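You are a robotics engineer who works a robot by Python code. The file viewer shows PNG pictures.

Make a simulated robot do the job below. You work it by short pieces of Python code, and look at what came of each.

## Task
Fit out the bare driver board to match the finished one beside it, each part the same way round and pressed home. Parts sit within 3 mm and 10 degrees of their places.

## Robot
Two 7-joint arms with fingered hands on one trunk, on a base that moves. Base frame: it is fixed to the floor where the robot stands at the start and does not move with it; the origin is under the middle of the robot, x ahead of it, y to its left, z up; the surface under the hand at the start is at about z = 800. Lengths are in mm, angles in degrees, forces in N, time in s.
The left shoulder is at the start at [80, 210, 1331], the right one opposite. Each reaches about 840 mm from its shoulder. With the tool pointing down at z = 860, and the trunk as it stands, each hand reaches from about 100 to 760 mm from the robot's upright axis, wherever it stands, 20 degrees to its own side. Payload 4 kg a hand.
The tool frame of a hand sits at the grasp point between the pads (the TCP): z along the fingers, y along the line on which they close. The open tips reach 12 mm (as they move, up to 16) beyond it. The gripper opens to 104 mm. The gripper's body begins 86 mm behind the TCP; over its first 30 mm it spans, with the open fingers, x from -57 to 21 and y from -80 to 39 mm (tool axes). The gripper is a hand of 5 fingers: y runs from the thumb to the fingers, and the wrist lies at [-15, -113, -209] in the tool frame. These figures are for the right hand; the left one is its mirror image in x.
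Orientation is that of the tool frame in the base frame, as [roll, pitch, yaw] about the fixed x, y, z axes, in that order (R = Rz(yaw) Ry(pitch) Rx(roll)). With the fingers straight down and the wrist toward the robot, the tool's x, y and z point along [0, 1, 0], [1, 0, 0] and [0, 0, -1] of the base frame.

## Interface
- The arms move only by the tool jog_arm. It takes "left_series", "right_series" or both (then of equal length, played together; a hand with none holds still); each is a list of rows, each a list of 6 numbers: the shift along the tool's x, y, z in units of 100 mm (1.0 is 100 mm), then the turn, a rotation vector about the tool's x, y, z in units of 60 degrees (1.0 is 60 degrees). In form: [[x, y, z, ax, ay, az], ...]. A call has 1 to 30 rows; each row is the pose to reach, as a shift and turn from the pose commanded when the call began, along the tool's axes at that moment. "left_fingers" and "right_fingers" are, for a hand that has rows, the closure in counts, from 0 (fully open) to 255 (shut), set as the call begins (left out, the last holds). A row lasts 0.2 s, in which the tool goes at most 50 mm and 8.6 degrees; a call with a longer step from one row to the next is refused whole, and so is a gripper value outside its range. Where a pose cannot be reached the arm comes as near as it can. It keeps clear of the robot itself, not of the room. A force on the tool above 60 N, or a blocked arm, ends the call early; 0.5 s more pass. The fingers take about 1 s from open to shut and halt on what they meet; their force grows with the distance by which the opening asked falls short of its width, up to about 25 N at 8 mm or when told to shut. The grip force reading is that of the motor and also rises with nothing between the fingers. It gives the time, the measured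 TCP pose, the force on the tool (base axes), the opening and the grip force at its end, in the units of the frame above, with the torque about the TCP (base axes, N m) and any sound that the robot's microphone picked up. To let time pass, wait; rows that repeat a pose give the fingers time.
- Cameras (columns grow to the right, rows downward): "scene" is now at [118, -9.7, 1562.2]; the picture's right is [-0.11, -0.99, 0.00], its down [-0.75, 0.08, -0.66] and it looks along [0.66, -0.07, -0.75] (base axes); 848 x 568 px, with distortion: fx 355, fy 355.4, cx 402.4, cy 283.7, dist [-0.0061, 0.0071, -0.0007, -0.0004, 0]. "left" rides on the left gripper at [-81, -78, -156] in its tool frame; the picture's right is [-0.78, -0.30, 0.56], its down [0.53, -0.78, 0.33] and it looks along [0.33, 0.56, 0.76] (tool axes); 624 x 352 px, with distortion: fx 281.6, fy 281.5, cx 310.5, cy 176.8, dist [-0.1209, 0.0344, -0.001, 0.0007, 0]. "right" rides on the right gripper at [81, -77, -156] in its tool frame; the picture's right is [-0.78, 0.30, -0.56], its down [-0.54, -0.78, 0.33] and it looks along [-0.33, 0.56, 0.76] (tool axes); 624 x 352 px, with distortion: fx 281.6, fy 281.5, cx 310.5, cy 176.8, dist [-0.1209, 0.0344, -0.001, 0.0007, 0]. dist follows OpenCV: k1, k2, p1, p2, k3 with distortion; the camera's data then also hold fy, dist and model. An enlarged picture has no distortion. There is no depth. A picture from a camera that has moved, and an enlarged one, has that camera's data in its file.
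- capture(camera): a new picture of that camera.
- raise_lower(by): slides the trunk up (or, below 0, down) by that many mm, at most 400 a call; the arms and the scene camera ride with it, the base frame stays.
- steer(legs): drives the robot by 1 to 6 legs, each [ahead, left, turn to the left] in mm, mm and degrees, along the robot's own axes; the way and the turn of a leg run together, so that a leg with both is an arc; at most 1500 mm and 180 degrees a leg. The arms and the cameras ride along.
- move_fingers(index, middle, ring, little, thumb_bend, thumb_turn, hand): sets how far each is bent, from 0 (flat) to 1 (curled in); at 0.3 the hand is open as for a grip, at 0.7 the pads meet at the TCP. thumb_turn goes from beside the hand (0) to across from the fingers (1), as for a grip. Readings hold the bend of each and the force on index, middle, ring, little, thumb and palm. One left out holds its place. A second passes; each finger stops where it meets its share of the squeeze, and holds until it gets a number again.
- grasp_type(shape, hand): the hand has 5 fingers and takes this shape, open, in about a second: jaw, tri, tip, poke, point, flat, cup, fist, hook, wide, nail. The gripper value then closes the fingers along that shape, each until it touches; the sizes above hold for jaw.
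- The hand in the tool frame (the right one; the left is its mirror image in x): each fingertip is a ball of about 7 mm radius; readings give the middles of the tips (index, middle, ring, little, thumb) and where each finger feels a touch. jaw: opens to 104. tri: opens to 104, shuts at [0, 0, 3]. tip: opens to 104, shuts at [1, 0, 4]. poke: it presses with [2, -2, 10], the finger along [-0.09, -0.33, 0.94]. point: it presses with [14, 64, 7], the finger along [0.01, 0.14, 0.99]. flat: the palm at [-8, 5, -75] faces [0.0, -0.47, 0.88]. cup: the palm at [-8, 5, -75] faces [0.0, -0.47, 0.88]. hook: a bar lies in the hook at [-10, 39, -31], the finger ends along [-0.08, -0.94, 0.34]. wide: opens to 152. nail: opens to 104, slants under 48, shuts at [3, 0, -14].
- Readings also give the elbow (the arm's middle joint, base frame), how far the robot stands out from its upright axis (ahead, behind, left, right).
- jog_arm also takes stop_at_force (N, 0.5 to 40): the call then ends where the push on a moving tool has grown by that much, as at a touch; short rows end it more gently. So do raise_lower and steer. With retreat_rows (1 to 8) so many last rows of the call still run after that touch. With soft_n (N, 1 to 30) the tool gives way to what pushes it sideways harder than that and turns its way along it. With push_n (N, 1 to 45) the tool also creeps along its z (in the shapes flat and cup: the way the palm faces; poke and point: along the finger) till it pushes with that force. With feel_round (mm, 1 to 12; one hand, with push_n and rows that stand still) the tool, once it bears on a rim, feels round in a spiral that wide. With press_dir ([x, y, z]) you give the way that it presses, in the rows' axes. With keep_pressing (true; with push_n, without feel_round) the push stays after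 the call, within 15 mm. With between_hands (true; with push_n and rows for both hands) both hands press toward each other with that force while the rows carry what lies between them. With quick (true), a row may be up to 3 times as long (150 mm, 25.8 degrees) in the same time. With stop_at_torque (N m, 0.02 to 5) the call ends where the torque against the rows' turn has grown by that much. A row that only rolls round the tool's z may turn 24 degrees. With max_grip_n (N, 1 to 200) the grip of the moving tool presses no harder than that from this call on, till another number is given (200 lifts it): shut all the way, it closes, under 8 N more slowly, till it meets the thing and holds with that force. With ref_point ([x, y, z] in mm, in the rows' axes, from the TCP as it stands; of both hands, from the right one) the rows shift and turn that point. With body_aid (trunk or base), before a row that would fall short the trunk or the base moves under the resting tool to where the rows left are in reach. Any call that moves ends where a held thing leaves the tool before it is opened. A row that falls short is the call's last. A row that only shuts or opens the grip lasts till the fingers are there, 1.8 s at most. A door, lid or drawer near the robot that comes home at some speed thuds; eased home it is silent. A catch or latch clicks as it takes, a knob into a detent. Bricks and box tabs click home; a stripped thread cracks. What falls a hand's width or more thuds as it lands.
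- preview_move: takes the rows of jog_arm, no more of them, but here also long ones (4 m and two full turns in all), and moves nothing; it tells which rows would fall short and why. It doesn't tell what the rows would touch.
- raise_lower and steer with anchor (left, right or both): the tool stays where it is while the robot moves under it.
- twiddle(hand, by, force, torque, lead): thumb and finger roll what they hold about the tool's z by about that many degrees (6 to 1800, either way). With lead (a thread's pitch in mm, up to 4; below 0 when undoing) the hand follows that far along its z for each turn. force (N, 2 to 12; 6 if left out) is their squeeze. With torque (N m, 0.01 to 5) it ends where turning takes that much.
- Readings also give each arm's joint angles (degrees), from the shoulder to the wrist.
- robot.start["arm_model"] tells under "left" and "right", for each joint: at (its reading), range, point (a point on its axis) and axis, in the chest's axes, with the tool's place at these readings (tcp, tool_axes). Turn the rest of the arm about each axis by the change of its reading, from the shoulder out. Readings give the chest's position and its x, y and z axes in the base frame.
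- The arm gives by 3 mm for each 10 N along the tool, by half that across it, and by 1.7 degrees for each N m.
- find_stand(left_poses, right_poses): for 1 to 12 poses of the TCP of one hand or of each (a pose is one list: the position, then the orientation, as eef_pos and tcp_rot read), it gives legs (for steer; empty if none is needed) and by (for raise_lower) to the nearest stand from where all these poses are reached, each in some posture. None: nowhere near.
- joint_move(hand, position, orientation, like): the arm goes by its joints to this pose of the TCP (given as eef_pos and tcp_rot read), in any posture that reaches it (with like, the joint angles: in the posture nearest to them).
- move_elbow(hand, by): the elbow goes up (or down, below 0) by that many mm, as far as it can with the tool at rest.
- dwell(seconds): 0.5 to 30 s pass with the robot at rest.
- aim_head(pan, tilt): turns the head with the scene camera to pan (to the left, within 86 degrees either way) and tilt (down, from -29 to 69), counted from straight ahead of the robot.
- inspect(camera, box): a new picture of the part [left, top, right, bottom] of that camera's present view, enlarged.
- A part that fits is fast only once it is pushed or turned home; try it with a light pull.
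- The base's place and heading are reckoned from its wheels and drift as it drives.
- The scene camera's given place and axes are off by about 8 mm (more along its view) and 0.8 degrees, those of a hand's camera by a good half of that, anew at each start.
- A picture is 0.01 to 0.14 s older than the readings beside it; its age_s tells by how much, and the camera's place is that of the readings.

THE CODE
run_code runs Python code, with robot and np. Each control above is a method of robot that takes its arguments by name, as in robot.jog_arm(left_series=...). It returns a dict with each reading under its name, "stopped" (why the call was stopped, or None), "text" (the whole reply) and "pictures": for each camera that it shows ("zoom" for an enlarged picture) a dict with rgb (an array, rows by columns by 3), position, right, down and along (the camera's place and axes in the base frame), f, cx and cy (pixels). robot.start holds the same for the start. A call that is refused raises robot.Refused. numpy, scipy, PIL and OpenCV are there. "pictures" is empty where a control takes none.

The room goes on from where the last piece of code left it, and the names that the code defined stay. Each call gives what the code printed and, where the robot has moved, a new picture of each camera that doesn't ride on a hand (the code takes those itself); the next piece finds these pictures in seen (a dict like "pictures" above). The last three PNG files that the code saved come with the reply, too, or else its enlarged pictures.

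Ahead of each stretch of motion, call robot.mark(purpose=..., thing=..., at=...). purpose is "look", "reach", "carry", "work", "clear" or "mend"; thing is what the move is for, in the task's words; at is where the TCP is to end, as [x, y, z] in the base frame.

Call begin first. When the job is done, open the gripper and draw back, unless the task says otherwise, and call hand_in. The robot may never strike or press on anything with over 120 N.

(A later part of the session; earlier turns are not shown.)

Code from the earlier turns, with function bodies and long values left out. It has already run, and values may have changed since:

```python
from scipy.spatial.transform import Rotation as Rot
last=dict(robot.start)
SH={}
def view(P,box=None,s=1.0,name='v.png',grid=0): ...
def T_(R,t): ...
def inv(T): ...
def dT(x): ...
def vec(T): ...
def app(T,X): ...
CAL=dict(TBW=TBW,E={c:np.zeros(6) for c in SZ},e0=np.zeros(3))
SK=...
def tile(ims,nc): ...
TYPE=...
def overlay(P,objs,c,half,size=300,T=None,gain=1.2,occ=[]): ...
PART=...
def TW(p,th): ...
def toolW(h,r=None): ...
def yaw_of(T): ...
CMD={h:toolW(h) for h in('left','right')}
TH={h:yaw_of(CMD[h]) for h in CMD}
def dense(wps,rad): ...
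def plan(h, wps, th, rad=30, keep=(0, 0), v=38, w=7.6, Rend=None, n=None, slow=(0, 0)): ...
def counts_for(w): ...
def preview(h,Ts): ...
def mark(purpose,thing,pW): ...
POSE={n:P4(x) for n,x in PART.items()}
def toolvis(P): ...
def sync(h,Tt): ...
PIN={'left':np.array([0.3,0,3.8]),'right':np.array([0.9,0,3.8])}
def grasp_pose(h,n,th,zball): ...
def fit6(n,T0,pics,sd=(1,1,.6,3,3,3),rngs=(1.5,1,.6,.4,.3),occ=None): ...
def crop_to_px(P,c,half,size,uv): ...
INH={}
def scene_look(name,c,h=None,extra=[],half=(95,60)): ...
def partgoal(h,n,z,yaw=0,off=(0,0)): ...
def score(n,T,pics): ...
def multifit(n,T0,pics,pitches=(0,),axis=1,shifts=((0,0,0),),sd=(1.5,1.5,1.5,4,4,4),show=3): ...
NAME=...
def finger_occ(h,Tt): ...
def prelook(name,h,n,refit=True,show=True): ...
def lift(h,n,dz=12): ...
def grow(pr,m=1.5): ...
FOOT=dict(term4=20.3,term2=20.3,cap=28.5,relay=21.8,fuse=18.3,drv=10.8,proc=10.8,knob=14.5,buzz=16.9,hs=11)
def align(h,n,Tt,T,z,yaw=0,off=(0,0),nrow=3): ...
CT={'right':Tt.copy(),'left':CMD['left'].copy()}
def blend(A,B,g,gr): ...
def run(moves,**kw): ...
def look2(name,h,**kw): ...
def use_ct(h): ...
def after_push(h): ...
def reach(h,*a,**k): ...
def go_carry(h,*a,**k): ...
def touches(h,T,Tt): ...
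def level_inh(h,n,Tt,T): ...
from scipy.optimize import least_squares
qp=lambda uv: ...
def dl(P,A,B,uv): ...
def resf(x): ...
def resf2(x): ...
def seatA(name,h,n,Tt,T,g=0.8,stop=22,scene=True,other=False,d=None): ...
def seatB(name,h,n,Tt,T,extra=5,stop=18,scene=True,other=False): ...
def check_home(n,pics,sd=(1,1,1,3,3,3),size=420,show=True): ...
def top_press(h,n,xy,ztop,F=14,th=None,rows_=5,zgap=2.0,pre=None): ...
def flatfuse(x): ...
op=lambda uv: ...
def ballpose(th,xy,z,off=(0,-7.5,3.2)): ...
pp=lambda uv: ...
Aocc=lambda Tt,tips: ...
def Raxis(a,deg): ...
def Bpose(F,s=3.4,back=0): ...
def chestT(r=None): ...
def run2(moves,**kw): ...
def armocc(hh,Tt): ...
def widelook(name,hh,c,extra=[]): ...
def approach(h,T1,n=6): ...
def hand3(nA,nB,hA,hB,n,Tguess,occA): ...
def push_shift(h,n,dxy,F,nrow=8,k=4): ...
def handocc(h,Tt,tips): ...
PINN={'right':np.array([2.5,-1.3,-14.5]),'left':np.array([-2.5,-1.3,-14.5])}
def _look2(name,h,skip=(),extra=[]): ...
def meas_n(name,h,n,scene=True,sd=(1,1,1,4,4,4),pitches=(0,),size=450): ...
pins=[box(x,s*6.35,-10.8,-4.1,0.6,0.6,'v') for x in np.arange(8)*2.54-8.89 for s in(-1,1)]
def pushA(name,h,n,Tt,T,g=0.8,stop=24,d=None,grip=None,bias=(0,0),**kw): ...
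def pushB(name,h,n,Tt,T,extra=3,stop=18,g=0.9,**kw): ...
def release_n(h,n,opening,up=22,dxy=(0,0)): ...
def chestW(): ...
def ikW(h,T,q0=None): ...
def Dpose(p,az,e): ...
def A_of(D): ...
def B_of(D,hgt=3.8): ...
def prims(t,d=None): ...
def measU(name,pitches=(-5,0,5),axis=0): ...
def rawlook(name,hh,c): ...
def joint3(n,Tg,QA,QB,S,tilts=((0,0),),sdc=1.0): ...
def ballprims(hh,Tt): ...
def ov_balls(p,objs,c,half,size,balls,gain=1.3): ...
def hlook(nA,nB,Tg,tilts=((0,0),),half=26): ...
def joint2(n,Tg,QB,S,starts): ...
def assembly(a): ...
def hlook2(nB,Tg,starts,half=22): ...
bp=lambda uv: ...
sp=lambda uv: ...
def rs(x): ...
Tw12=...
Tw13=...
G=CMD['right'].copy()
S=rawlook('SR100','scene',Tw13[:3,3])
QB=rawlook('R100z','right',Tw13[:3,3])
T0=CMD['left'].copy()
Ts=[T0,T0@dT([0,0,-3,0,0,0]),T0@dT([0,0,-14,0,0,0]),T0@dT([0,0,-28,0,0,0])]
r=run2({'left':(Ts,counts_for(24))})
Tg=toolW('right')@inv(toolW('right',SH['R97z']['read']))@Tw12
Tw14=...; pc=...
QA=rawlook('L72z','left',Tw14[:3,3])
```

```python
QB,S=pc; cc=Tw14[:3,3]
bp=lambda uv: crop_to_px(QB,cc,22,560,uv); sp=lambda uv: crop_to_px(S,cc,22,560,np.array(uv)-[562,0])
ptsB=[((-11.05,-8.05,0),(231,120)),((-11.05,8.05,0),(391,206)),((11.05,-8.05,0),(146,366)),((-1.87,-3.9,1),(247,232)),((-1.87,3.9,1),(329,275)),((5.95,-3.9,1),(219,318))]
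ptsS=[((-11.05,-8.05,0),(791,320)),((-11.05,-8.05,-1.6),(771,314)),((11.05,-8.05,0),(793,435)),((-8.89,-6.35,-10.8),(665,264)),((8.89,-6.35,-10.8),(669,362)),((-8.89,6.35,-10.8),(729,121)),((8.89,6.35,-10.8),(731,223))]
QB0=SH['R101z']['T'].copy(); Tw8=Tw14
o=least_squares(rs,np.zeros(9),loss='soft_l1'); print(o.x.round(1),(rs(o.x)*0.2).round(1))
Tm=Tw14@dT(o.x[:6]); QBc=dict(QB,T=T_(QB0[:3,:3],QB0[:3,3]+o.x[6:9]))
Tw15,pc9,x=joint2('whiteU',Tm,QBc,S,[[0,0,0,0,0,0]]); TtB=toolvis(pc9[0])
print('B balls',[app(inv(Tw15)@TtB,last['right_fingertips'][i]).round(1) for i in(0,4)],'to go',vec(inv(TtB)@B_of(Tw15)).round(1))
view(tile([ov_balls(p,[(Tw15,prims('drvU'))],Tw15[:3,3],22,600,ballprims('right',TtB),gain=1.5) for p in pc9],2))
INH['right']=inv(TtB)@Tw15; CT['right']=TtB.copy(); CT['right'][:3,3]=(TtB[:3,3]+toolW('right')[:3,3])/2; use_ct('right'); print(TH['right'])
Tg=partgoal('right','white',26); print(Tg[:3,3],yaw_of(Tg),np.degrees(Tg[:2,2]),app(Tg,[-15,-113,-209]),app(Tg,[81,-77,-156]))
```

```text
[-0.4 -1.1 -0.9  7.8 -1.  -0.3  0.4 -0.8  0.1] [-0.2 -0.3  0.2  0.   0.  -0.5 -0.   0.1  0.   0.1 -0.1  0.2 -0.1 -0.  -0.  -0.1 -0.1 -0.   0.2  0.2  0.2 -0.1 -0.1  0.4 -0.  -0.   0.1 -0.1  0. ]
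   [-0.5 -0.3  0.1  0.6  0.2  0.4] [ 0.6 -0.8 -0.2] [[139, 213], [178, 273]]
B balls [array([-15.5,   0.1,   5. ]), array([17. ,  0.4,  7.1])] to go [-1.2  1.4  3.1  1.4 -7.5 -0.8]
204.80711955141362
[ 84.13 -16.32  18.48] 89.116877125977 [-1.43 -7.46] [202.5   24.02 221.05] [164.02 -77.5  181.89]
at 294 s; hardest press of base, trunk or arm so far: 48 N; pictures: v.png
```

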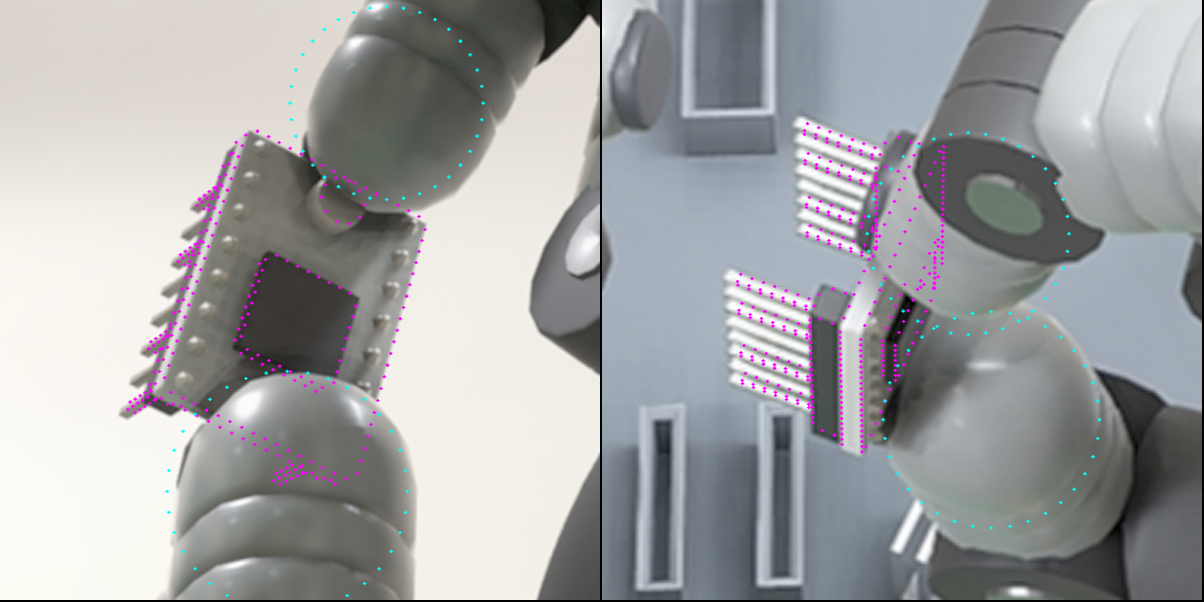

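```python
def trap(n,k=2.5):
    t=np.arange(1,n+1); return np.where(t<k,t*t/(2*k),np.where(t>n-k,(n-k)-(n-t)**2/(2*k),t-k/2))/(n-k)
def curve(h,wps,R1,n,rad=25,rot_end=0.9):
    T0=CMD[h]; Pp,s=dense([T0[:3,3]]+list(wps),rad); rv=Rot.from_matrix(T0[:3,:3].T@R1).as_rotvec(); f=trap(n)
    return [T_(T0[:3,:3]@Rot.from_rotvec(rv*min(1,a/rot_end)).as_matrix(),[np.interp(a*s[-1],s,Pp[:,j]) for j in range(3)]) for a in f]
def lowest(h,Ts):
    sx=1 if h=='right' else -1
    return 'wrist %.0f cam %.0f base %.0f'%tuple(min(app(T,p)[2] for T in Ts) for p in([-15*sx,-113,-209],[81*sx,-77,-156],[0,-80,-86]))
TsR=curve('right',[[Tg[0,3],Tg[1,3]+4,55],Tg[:3,3]],Tg[:3,:3],15,rot_end=0.9)
CT['left']=toolW('left'); use_ct('left'); PK=TW([-180,110,100],-45); TsL=curve('left',[PK[:3,3]],PK[:3,:3],17,rot_end=1.0)
print(lowest('right',TsR),lowest('left',TsL),preview('right',TsR)[:30],preview('left',TsL)[:30])
for Ts,hh in((TsR,'right'),(TsL,'left')):
    v=np.array([vec(inv(a)@b) for a,b in zip([CMD[hh]]+Ts[:-1],Ts)]); print(np.linalg.norm(v[:,:3],axis=1).max(),np.linalg.norm(v[:,3:],axis=1).max())
assert min(app(T,[-15,-113,-209])[2] for T in TsR)>90
mark('carry',NAME['white'],Tg[:3,3])
r=run2({'right':(TsR,None),'left':(TsL,None)}); print(r['right_fingertips'],r.get('right_touch')); TH['right']=yaw_of(CMD['right']); TH['left']=yaw_of(CMD['left']); print(TH)
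h='right'; n='white'
P,Q,Tt,T=meas_n('R102',h,n,pitches=(-4,0,4))
```

```text
wrist 96 cam 125 base 102 wrist 129 cam 238 base 180 every row is in reach
right fi every row is in reach
left fin
19.03435087548338 8.477302028419047
18.35887747026612 7.559289455375985
r t 298.8 W [ 80.  -16.5  17.9] F [-0.1, 0.3, 0.7] w 15.2 ff 22.9 0.1 4.8 q [2, -6, -21, 111, 36, -93, -57] ['hardest press of base, trunk or arm so far: 48 N']
l t 298.8 W [-178.3  110.7  100.8] F [0.0, 0.6, -0.4] w 24.1 ff 0.1 0.1 0.0 q [40, 17, -17, 107, 42, -105, -54] ['hardest press of base, trunk or arm so far: 48 N']
[[2.9, 13.5, -13.4], [-8.9, -3.9, -51.6], [-24.9, -7.5, -60.8], [-36.7, -8.2, -65.9], [1.5, -17.3, -14.9]] [[1.6, 10.0, -8.3], None, None, None, [-1.1, -11.1, -8.1]]
{'left': np.float64(-45.0), 'right': np.float64(89.11687712597703)}
  tool [ 80.1 -17.4  18.7] th 89.1 vs CT [-4.  -1.   0.2] [-0.11  0.08 -0.02]
   cand [155.2 247. ] [ 80.6  -19.4   27.92] yaw 1.4 tilt [ 0.27 -2.81]
  in-hand change [ 0.6 -0.4  1.7  2.9  0.2  1.4] scores [[73.0, 127.0], [83.0, 120.0]] balls [array([-13.6,   1.7,   4.7]), array([17.2,  2.1,  5.3])]
  off [-3.4 -1.4] foot [-3.45 -0.87 17.13]
at 299 s; hardest press of base, trunk or arm so far: 48 N; pictures: scene, v.png
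```

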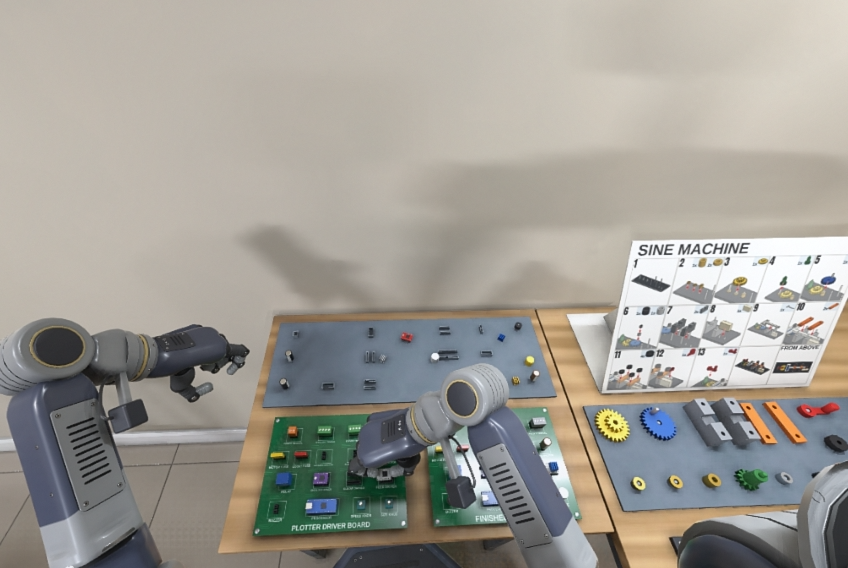

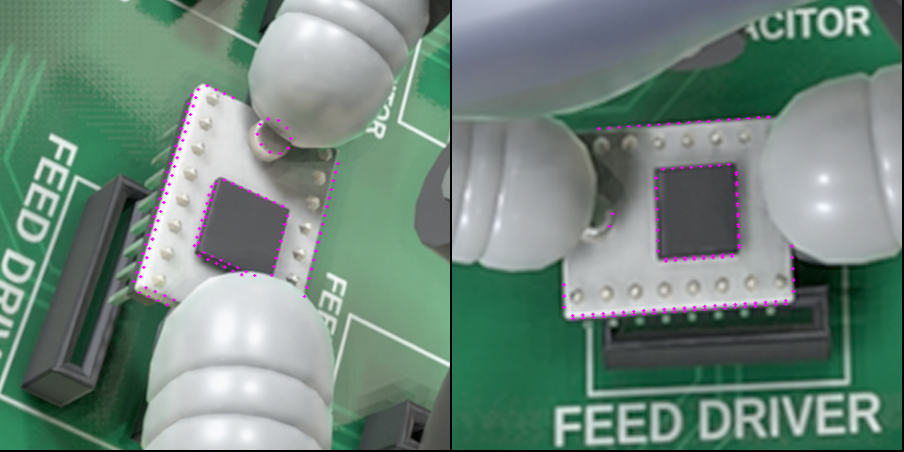

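```python
r=align(h,n,Tt,T,23.0)
P,Q,Tt,T=meas_n('R103',h,n,pitches=(-4,0,4)); print(last['right_fingertips'],last.get('right_touch'))
S=SH['SR103']
view(tile([overlay(Q,[(T,pins+prims('drv'))],T[:3,3]-[0,3,6],18,size=560,gain=1.3),overlay(S,[(T,pins+prims('drv'))],T[:3,3]-[0,3,6],18,size=560,gain=1.3)],2))
```

```text
r t 300.0 W [ 84.9 -15.1  13.5] F [-0.2, 0.3, 0.2] w 15.2 ff 22.5 0.0 4.8 q [2, -5, -20, 109, 37, -94, -56] ['hardest press of base, trunk or arm so far: 48 N']
  tool [ 84.1 -15.7  13.7] th 87.7 vs CT [-0.3  0.5  0. ] [-0.12 -0.21  0.04]
   cand [156.7 246. ] [ 84.39 -17.25  22.94] yaw 0.5 tilt [-0.24  0.67]
  in-hand change [-0.   0.  -0.  -0.6  0.   0.5] scores [[76.0, 126.0], [80.0, 120.0]] balls [array([-13.6,   1.7,   4.7]), array([17.3,  1.9,  5.4])]
  off [0.39 0.75] foot [ 0.44  0.62 12.14]
[[2.9, 13.5, -13.4], [-8.9, -3.9, -51.6], [-24.9, -7.5, -60.8], [-36.7, -8.2, -65.9], [1.5, -17.3, -14.9]] [[1.6, 10.0, -7.9], None, None, None, [-1.6, -10.2, -7.9]]
at 300 s; hardest press of base, trunk or arm so far: 48 N; pictures: scene, v.png
```

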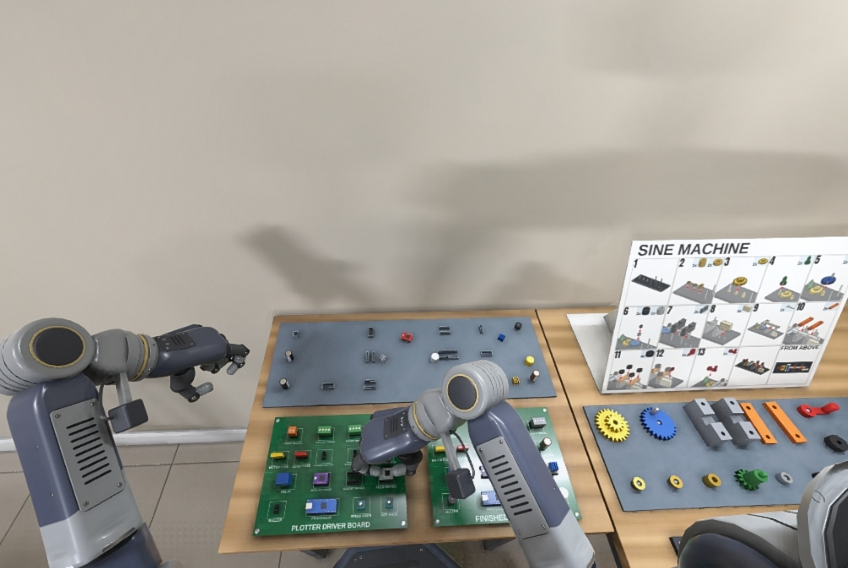

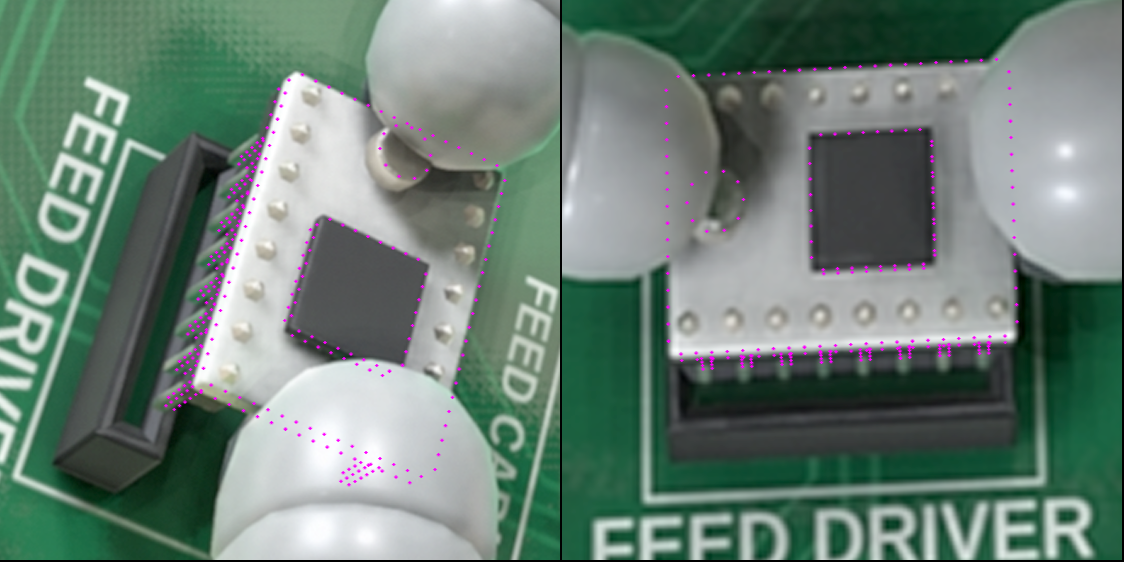

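```python
T2=multifit('whiteU',T,[Q,S],pitches=(-8,-5,-2.5,0),axis=0,shifts=((0,0,0),(0,0,-1),(0,0,1)),sd=(1,1,1,4,4,4),show=4)
print('foot',app(T2,[0,0,-10.8])-[84,-18,0],[app(inv(T2)@Tt,last[h+'_fingertips'][i]).round(1) for i in(0,4)])
view(tile([overlay(Q,[(T2,pins+prims('drv'))],T[:3,3]-[0,3,6],18,size=560,gain=1.3),overlay(S,[(T2,pins+prims('drv'))],T[:3,3]-[0,3,6],18,size=560,gain=1.3)],2))
```

```text
cand [252.9 381. ] [ 84.36 -17.17  22.88] yaw 0.8 tilt [0.87 3.73]
   cand [252.8 381. ] [ 84.35 -17.17  22.88] yaw 0.8 tilt [0.87 3.76]
   cand [252.7 381. ] [ 84.35 -17.17  22.89] yaw 0.9 tilt [0.96 3.73]
   cand [232.9 368. ] [ 84.33 -17.11  22.72] yaw 0.4 tilt [0.42 2.87]
foot [ 0.19  0.13 12.1 ] [array([-13.6,   1.5,   4.6]), array([17.2,  1.4,  5.9])]
at 300 s; hardest press of base, trunk or arm so far: 48 N; pictures: v.png
```

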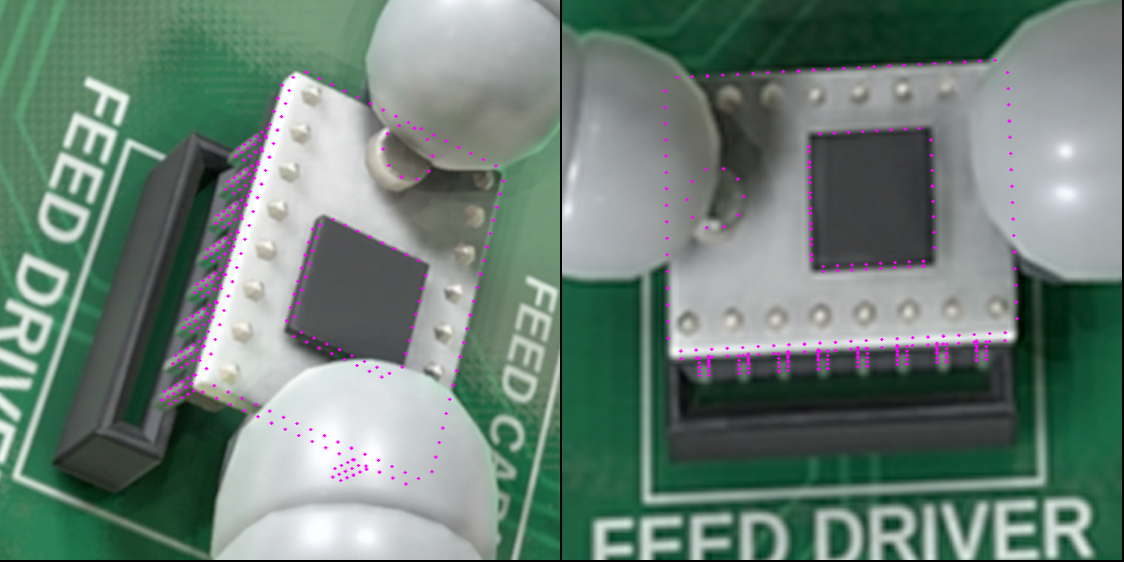

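```python
def meas_n(name,h,n,scene=True,sd=(1,1,1,4,4,4),pitches=(0,),size=450,model=None,axis=1,shifts=((0,0,0),(0,0,1.2),(0,0,-1.2))):
    m=model or n; Tg=CT[h]@INH[h]; Tg[2,3]+=toolW(h)[2,3]-CT[h][2,3] if abs(last[h+'_force'][2])>2 else 0; t=TYPE[m]
    P,Q,Tt=look2(name,h,extra=[(Tg,grow(prims(TYPE[n])))]); Q['occ']=finger_occ(h,Tt); pics=[Q]; T0=Tt@INH[h]
    if scene:
        c=np.array([np.clip(T0[0,3],-30,40),np.clip(T0[1,3],-10,10),0.]) if T0[1,3]<90 and T0[0,3]<120 else np.array([T0[0,3],min(T0[1,3]-30,200),0])
        S=scene_look('S'+name,c,h,extra=[(T0,prims(t))]); S['occ']=finger_occ(h,Tt); pics.append(S)
    T=multifit(m,T0,pics,pitches=pitches,axis=axis,shifts=shifts,sd=sd,show=2)
    print('  in-hand change',vec(inv(T0)@T).round(1),'scores',[np.round(score(m,T,[p])).tolist() for p in pics],'balls',[app(inv(T)@Tt,last[h+'_fingertips'][i]).round(1) for i in(0,4)])
    print('  off',(T[:2,3]-SK[n]).round(2),'foot',(app(T,[0,0,-FOOT[t]])-[*SK[n],0]).round(2))
    view(tile([overlay(p,[(T,prims(t))],T[:3,3]-[0,0,4],22,size=size,gain=1.4,occ=p['occ']) for p in pics],len(pics))); return P,Q,Tt,T
ok,P,Q,Tt,T=pushA('R104',h,n,Tt,T2,g=1.0,bias=(-0.2,-1.2),pitches=(-4,0,4),axis=0,model='whiteU',size=520); print(last['right_fingertips'],last.get('right_touch'))
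```

```text
r t 301.6 W [ 83.  -14.2   8.7] F [0.4, -4.0, 10.6] w 17.2 ff 22.1 0.1 10.7 q [2, -5, -20, 108, 36, -93, -57] ['hardest press of base, trunk or arm so far: 48 N']
  tool [ 83.3 -15.9   8.3] th 87.6 vs CT [-0.3  1.2  4. ] [ 0.28  0.19 -0.13]
   cand [249. 377.] [ 83.83 -17.37  18.32] yaw 0.4 tilt [2.18 2.71]
   cand [248.6 377. ] [ 83.82 -17.36  18.31] yaw 0.5 tilt [2.2 2.7]
  in-hand change [ 0.2 -0.   0.9  0.7  1.1 -0.2] scores [[125.0, 192.0], [124.0, 185.0]] balls [array([-14.4,   2.2,   5. ]), array([16.8, -0.4,  6.2])]
  off [-0.17  0.63] foot [-0.58  0.12  7.54]
no snap
[[2.5, 14.0, -15.0], [-8.9, -3.9, -51.6], [-24.9, -7.5, -60.8], [-36.7, -8.2, -65.9], [3.6, -17.3, -15.5]] [[0.9, 10.2, -10.5], None, None, None, [-0.9, -12.7, -8.8]]
at 302 s; hardest press of base, trunk or arm so far: 48 N; pictures: scene, v.png
```

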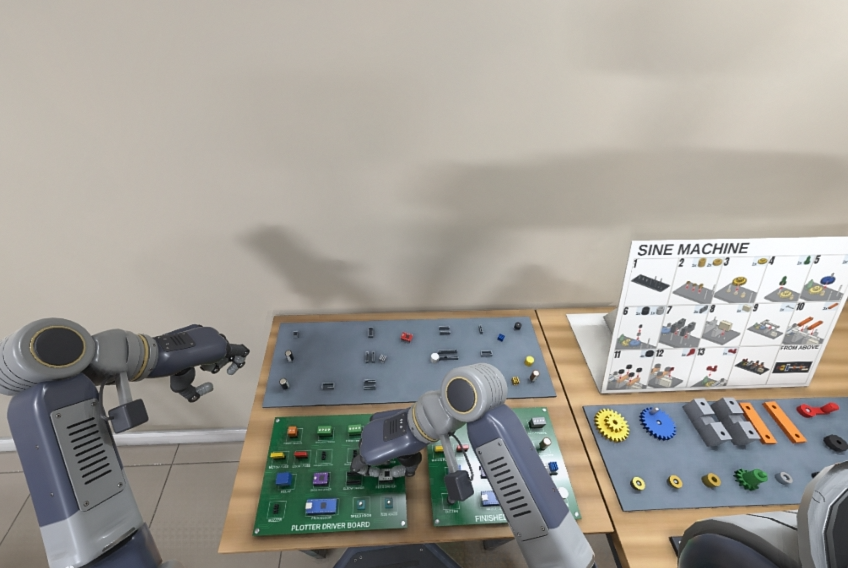

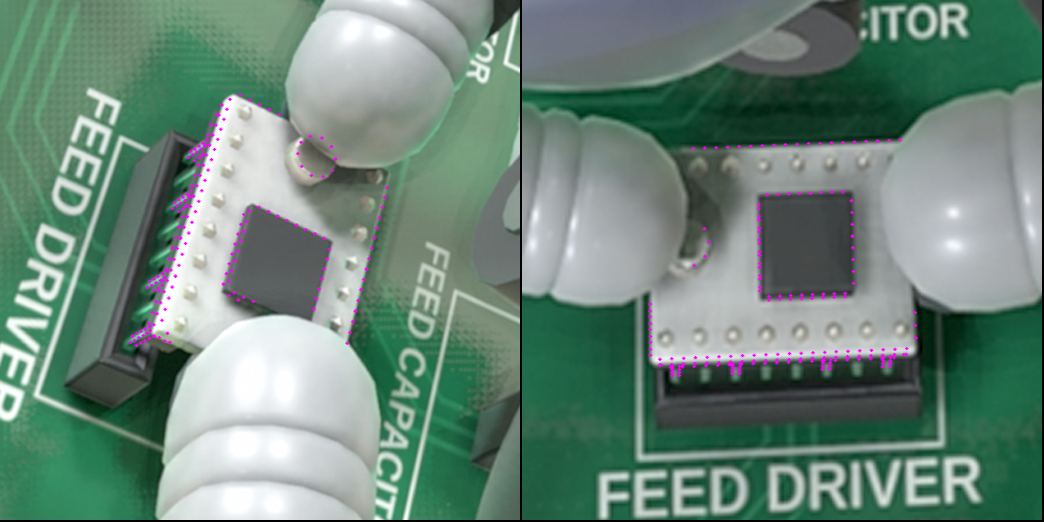

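```python
T[0,3]=84-0.9; T[1,3]=-18+1.2
ok,P,Q,Tt,T=pushB('R105',h,n,Tt,T,extra=3.5,stop=16,g=1.0,pitches=(-3,0,3),size=520); print(last['right_fingertips'],last.get('right_touch'))
```

```text
r t 302.9 W [ 83.5 -15.6   1.8] F [3.7, -0.8, 13.9] w 18.1 ff 22.1 0.1 10.8 q [2, -6, -20, 107, 36, -92, -58] ['heard: snap', 'hardest press of base, trunk or arm so far: 48 N']
   tips [3.1, 14.5, -14.8] [2.1, -17.1, -16.2] mean F None
  tool [ 83.8 -16.2   2. ] th 87.7 vs CT [-0.8  2.   6.3] [ 0.35  0.3  -0.07]
   cand [189.8 252. ] [ 83.91 -17.54  12.84] yaw 0.8 tilt [-0.8   2.21]
   cand [144.5 250. ] [ 83.72 -17.51  12.2 ] yaw 2.6 tilt [ 4.04 -1.58]
  in-hand change [-0.4  0.2  0.8  0.4 -3.1  0.2] scores [[105.0, 125.0], [85.0, 127.0]] balls [array([-14.2,   1.5,   4.8]), array([17.4,  1. ,  4.9])]
  off [-0.09  0.46] foot [0.06 0.04 2.05]
SNAP
[[3.1, 14.5, -14.8], [-8.9, -3.9, -51.6], [-24.9, -7.5, -60.8], [-36.7, -8.2, -65.9], [2.1, -17.1, -16.2]] [[3.1, 10.8, -9.8], None, None, None, [-0.2, -11.1, -9.5]]
at 303 s; hardest press of base, trunk or arm so far: 48 N; pictures: scene, v.png
```

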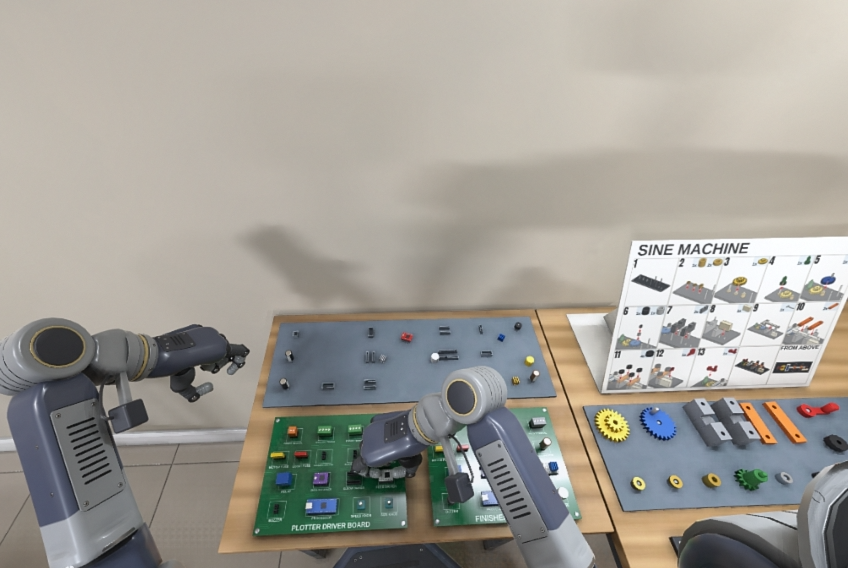

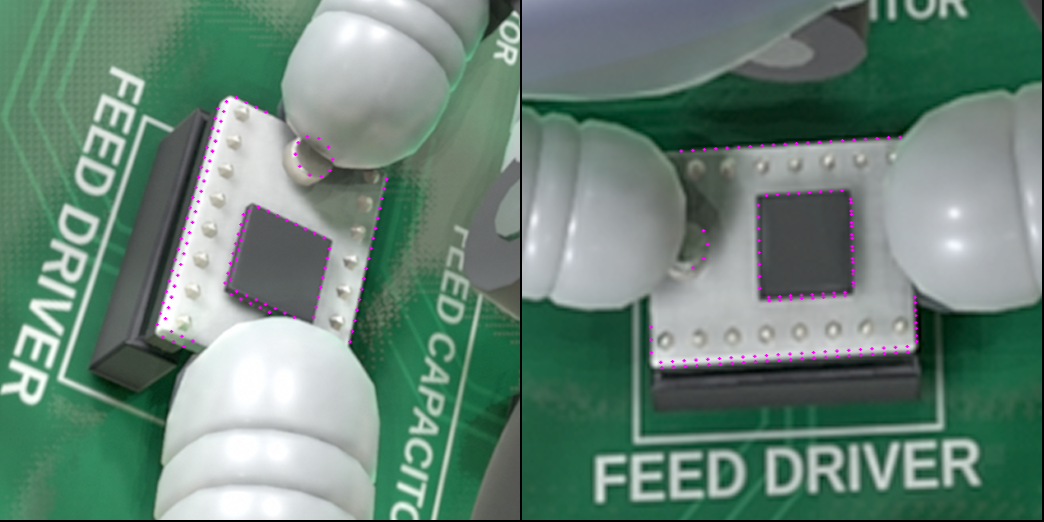

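```python
r=release_n(h,n,32,up=20,dxy=(0,1.2))
n='red'; th1=PART[n][3]+90; use_ct(h); G=grasp_pose(h,n,th1,PART[n][2]+5.0); p=CMD[h][:3,3]
Ts=plan(h,[[p[0],p[1]+5,42],[G[0,3],G[1,3],40],G[:3,3]],th1,rad=22,keep=(5,25),slow=(0,12)); print(len(Ts),lowest(h,Ts),preview(h,Ts)[:40])
mark('reach',NAME[n],G[:3,3]); r=run2({h:(Ts+[Ts[-1]]*2,None)})
P,Q,Tt=prelook('R106',h,n,show=False)
S=scene_look('SR106',np.array([20,0,0.]),h,extra=[(POSE['white'],prims('drv'))]); S['occ']=[]
Tw=check_home('white',[S],show=False)
view(tile([overlay(Q,[(POSE[n],prims('drv'))],POSE[n][:3,3],24,size=450,gain=1.4,occ=Q['occ']),overlay(S,[(Tw,prims('drv'))],Tw[:3,3],24,size=450)],2))
```

```text
r t 303.7 W [ 83.8 -17.    2.9] F [4.4, 0.7, 1.8] w 16.5 ff 18.1 0.0 3.7 q [2, -6, -20, 108, 36, -92, -58] ['hardest press of base, trunk or arm so far: 48 N']
r t 306.6 W [ 84.9 -16.1  21.7] F [-0.2, -0.2, -1.7] w 31.7 ff 0.2 0.0 0.1 q [2, -5, -20, 110, 37, -95, -55] ['hardest press of base, trunk or arm so far: 48 N']
14 wrist 204 cam 151 base 81 every row is in reach
right fingertips a
r t 309.9 W [132.4 251.7  -4.1] F [-1.0, 0.6, 0.7] w 31.7 ff 0.0 0.0 0.0 q [5, 28, -13, 70, 38, -77, -59] ['hardest press of base, trunk or arm so far: 48 N']
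  tool [130.7 250.4  -4.4] th 69.1 vs CT [-0.4 -0.8  0.1] [0.28 0.35 0.16]
  refit d [ 0.13  0.14 -0.16] inl 0.96 n 167
  pinch centre in part [-0.01 -1.08  5.08] tips [2.5, 22.8, -13.6] [1.9, -24.0, -15.2]
  home check white [ 0.01  0.21 -0.18 -0.12 -0.37  1.  ] [[107.0, 156.0]]
at 310 s; hardest press of base, trunk or arm so far: 48 N; pictures: scene, t.png, v.png
```

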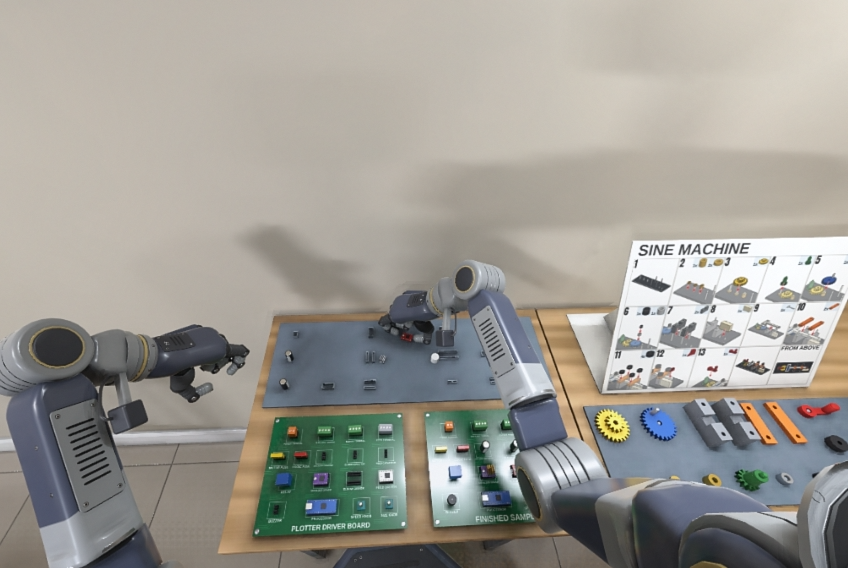

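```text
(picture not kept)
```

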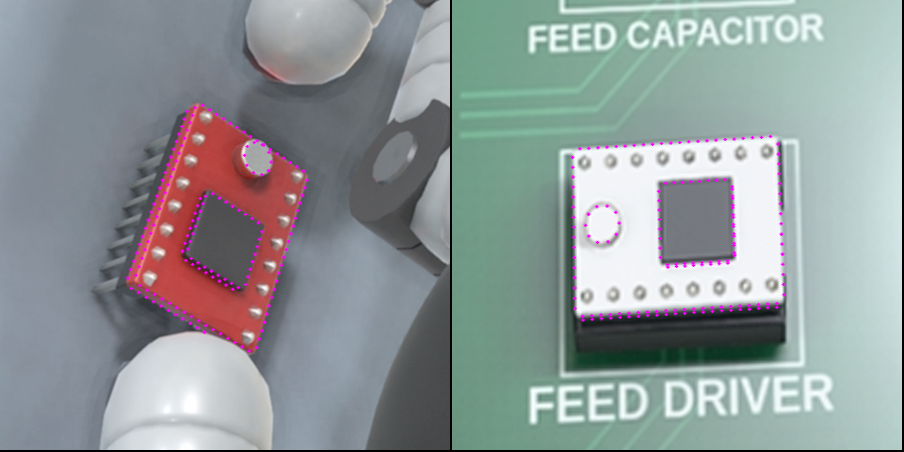

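```python
print('elbow',app(inv(CAL['TBW']),last['right_elbow']).round())
PINN['right']=np.array([2.9,-1.3,-14.5]); PIN['right']=PINN['right']
sync(h,Tt); CT[h]=Tt.copy(); G=grasp_pose(h,n,PART[n][3]+90,PART[n][2]+3.5); mark('reach',NAME[n],G[:3,3])
r=run2({h:([G,G],None)})
P,Q,Tt=look2('R107',h); e=app(inv(POSE[n])@Tt,PIN[h]); print(e)
assert abs(e[1])<0.9 and 2.7<e[2]<4.2
r=run2({h:([G],255)},max_grip_n=7); print(r['right_fingertips'],r.get('right_touch'))
P,Q,Tt=look2('R108',h,skip=[n]); Q['occ']=finger_occ(h,Tt)
T,x,info=fit6(n,POSE[n],[Q],sd=(1.5,1.5,.3,2,2,4),rngs=(2,1.5,1,.6,.4,.3)); print(x,[app(inv(T)@Tt,last[h+'_fingertips'][i]).round(1) for i in(0,4)])
INH[h]=inv(Tt)@T; use_ct(h); L=lift(h,n,14)
r=run2({h:(L+[L[-1]],None)}); print(r['right_fingertips'],r.get('right_touch'))
P,Q,Tt,T=meas_n('R109',h,n,scene=False,sd=(1,1,.5,4,4,4),model='whiteU',pitches=(-3,0,3),axis=0,shifts=((0,0,0),(0,0,-1)))
```

```text
elbow [308. -66. 145.]
r t 310.4 W [129.4 252.5  -5.8] F [-0.6, 0.3, -0.2] w 31.7 ff 0.0 0.0 0.1 q [5, 29, -13, 69, 37, -77, -58] ['hardest press of base, trunk or arm so far: 48 N']
  tool [130.3 252.2  -5.7] th 68.7 vs CT [-1.   0.5  0.3] [-0.33 -0.17 -0.03]
[-1.19  0.16  3.8 ]
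r t 311.9 W [131.9 253.3  -5.1] F [0.2, -1.0, 2.8] w 15.6 ff 6.3 0.0 6.8 q [5, 29, -13, 69, 37, -77, -58] ['hardest press of base, trunk or arm so far: 48 N']
[[3.6, 14.6, -14.5], [-9.1, -4.1, -52.3], [-26.1, -7.1, -60.3], [-35.4, -8.0, -65.9], [3.1, -17.4, -14.9]] [[1.6, 10.2, -10.2], None, None, None, [3.6, -11.8, -9.7]]
  tool [130.7 251.3  -4.7] th 68.4 vs CT [-0.3 -0.6  1.2] [-0.2  -0.08 -0.41]
[-1.06 -0.96  0.    0.1  -0.24 -0.67] [array([-15.4,  -0.4,   4.8]), array([16.6,  0.3,  5.2])]
r t 313.0 W [131.9 252.2   7.1] F [0.3, -0.2, -0.1] w 14.7 ff 7.9 0.0 7.6 q [5, 29, -13, 71, 37, -79, -57] ['hardest press of base, trunk or arm so far: 48 N']
[[3.6, 14.6, -14.5], [-7.5, -2.5, -54.4], [-25.0, -5.4, -61.6], [-36.6, -7.7, -66.1], [3.1, -17.4, -14.9]] [[2.2, 8.9, -9.4], None, None, None, [4.8, -11.9, -8.7]]
  tool [131.  250.5   7.5] th 68.4 vs CT [ 0.  -1.4 -0.6] [-0.15 -0.06 -0.38]
   cand [160.2 210. ] [130.88 246.76  17.36] yaw -22.0 tilt [2.38 3.22]
   cand [160. 210.] [130.86 246.8   17.29] yaw -21.9 tilt [2.38 3.15]
  in-hand change [ 0.6 -0.3  0.1 -4.   1.2 -0.1] scores [[160.0, 210.0]] balls [array([-16.1,  -0.4,   4.3]), array([15.9,  0.2,  5.4])]
  off [ 98.88 264.76] foot [ 98.44 264.15   6.59]
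at 313 s; hardest press of base, trunk or arm so far: 48 N; pictures: scene, v.png
```

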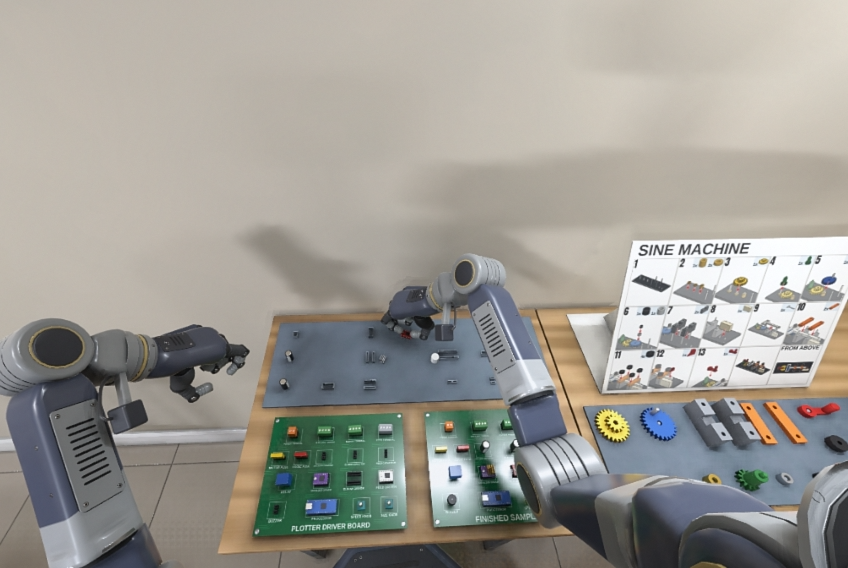

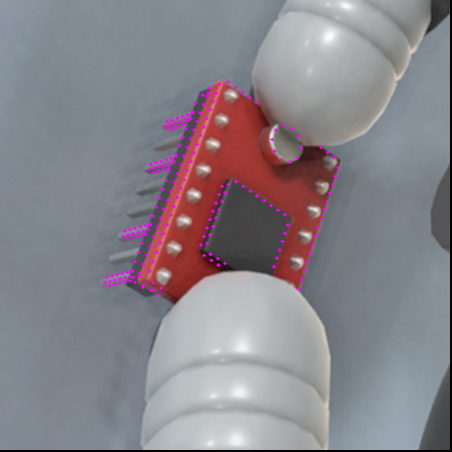

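```python
INH[h]=inv(Tt)@T; use_ct(h)
Tg=partgoal(h,n,24.5); th=yaw_of(Tg); print(th,Tg[:3,3],np.degrees(Tg[:2,2]))
p=CMD[h][:3,3]
Ts=plan(h,[[p[0]-3,p[1]-8,40],[Tg[0,3],Tg[1,3],42],Tg[:3,3]],th,rad=22,keep=(10,25),Rend=Tg[:3,:3],w=8.0,slow=(0,3)); print(len(Ts),lowest(h,Ts),preview(h,Ts)[:40])
mark('carry',NAME[n],Tg[:3,3])
r=run2({h:((Ts+[Ts[-1]])[:30],None)}); print(r['right_fingertips'],r.get('right_touch'))
P,Q,Tt,T=meas_n('R110',h,n,pitches=(-5,0,5),axis=0,model='whiteU',size=520)
```

```text
90.27784544783795 [ 30.83 -13.81  14.87] [1.2  3.68]
12 wrist 224 cam 167 base 101 every row is in reach
right fingertips a
r t 315.8 W [ 31.3 -12.1  13.5] F [-0.4, 0.9, -0.1] w 14.8 ff 8.5 0.1 8.5 q [-8, -5, -27, 111, 23, -81, -51] ['hardest press of base, trunk or arm so far: 48 N']
[[3.6, 14.6, -14.5], [-7.5, -2.5, -54.4], [-25.0, -5.4, -61.6], [-36.6, -7.7, -66.1], [3.1, -17.4, -14.9]] [[2.8, 8.8, -9.5], None, None, None, [3.6, -11.9, -9.0]]
  tool [ 31.7 -12.6  13.8] th 90.3 vs CT [ 0.9  1.2 -1.1] [ 0.07 -0.12 -0.03]
   cand [241.1 380. ] [ 32.67 -16.66  23.16] yaw 0.6 tilt [ 1.36 -0.2 ]
   cand [241.1 380. ] [ 32.67 -16.65  23.15] yaw 0.6 tilt [ 1.33 -0.14]
  in-hand change [-0.2  0.2 -0.3  0.1  1.5  0.7] scores [[160.0, 208.0], [81.0, 172.0]] balls [array([-16. ,  -0.4,   4.2]), array([16. , -0.1,  6.1])]
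  off [0.67 1.34] foot [ 0.41  1.38 12.37]
at 316 s; hardest press of base, trunk or arm so far: 48 N; pictures: scene, v.png
```

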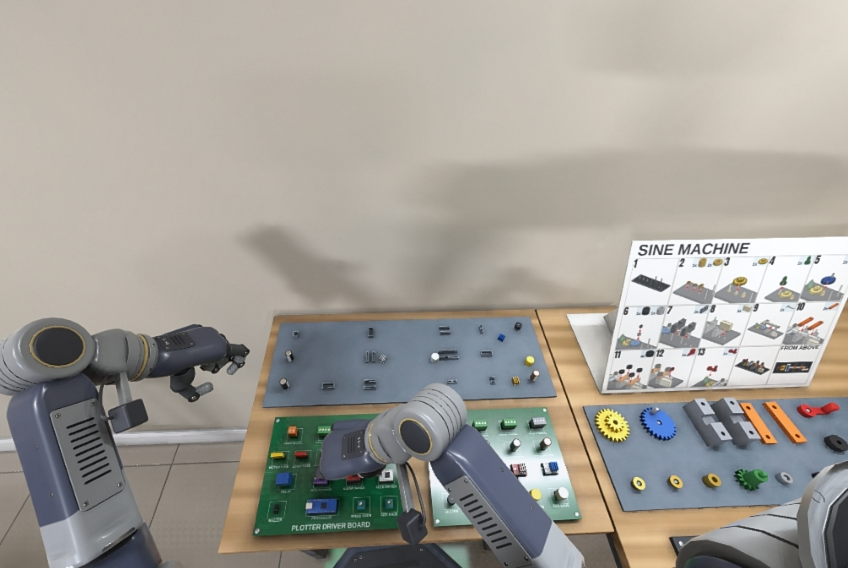

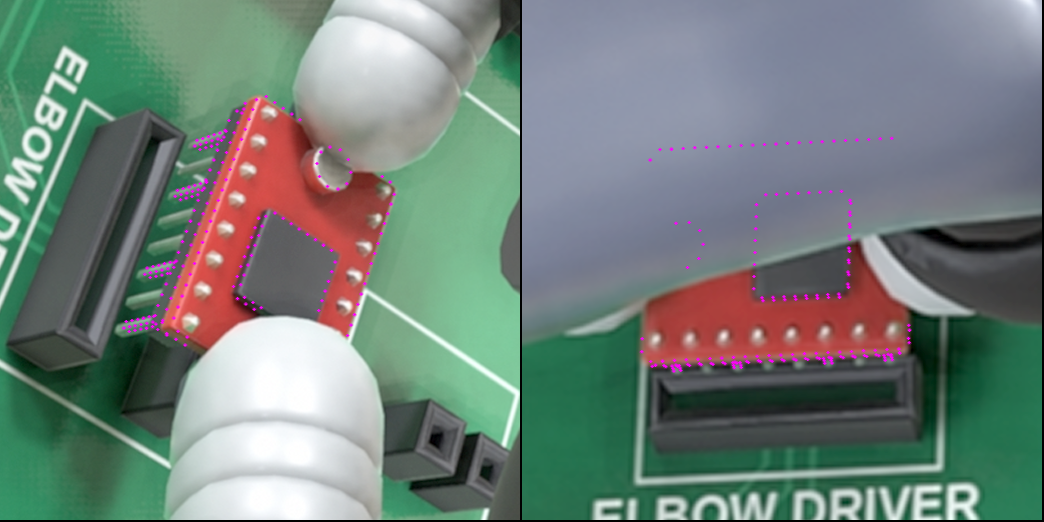

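```python
ok,P,Q,Tt,T=pushA('R111',h,n,Tt,T,g=1.15,bias=(0,-0.5),pitches=(-4,0,4),axis=0,model='whiteU',size=520); print(last['right_fingertips'],last.get('right_touch'))
```

```text
r t 317.5 W [ 29.9 -12.5   9.2] F [-0.3, -2.4, 8.0] w 15.6 ff 8.7 0.0 14.7 q [-8, -5, -27, 110, 23, -79, -51] ['hardest press of base, trunk or arm so far: 48 N']
  tool [ 30.5 -14.3   9. ] th 90.3 vs CT [-0.7  0.4  4.9] [0.16 0.12 0.03]
   cand [215.1 387. ] [ 31.14 -18.45  19.  ] yaw 4.2 tilt [1.95 0.56]
   cand [214. 387.] [ 31.14 -18.42  18.96] yaw 4.1 tilt [1.83 0.57]
  in-hand change [-0.4 -0.1  0.6 -0.9  0.5  3.5] scores [[155.0, 216.0], [61.0, 171.0]] balls [array([-14.8,   0.4,   2.6]), array([15.9,  0.5,  5.6])]
  off [-0.86 -0.45] foot [-1.22 -0.55  8.21]
no snap
[[3.8, 13.8, -13.7], [-7.5, -2.5, -54.4], [-25.0, -5.4, -61.6], [-36.6, -7.7, -66.1], [1.5, -16.9, -14.8]] [[3.1, 10.5, -10.0], None, None, None, [2.8, -12.4, -10.1]]
at 318 s; hardest press of base, trunk or arm so far: 48 N; pictures: scene, v.png
```

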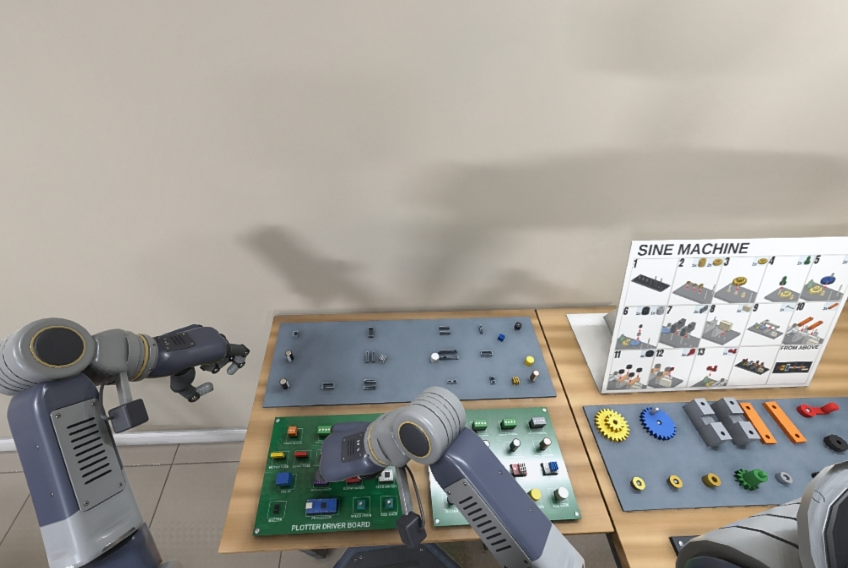

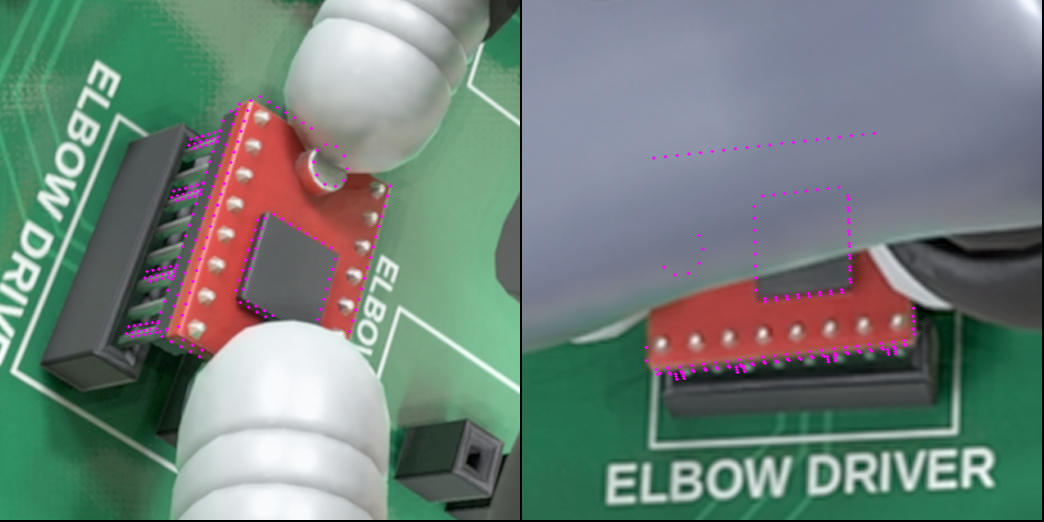

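```python
S=SH['SR111']; c0=np.array([32,-24,10.])
T2=multifit('whiteU',T,[Q,S],pitches=(-4,0,4),axis=1,shifts=((0,0,0),(0,0,-.7),(0,0,.7)),sd=(1,1,1,4,4,4),show=3); print('foot',app(T2,[0,0,-10.8])-[32,-18,0])
view(tile([overlay(Q,[],c0,13,size=640,gain=1.9),overlay(S,[],c0,14,size=640,gain=1.9)],2))
```

```text
cand [214. 388.] [ 31.16 -18.47  19.05] yaw 4.2 tilt [2.   0.52]
   cand [213.8 387. ] [ 31.16 -18.46  19.01] yaw 4.1 tilt [1.83 0.56]
   cand [213.8 387. ] [ 31.16 -18.44  18.99] yaw 4.1 tilt [1.83 0.57]
foot [-1.22 -0.57  8.26]
at 318 s; hardest press of base, trunk or arm so far: 48 N; pictures: v.png
```

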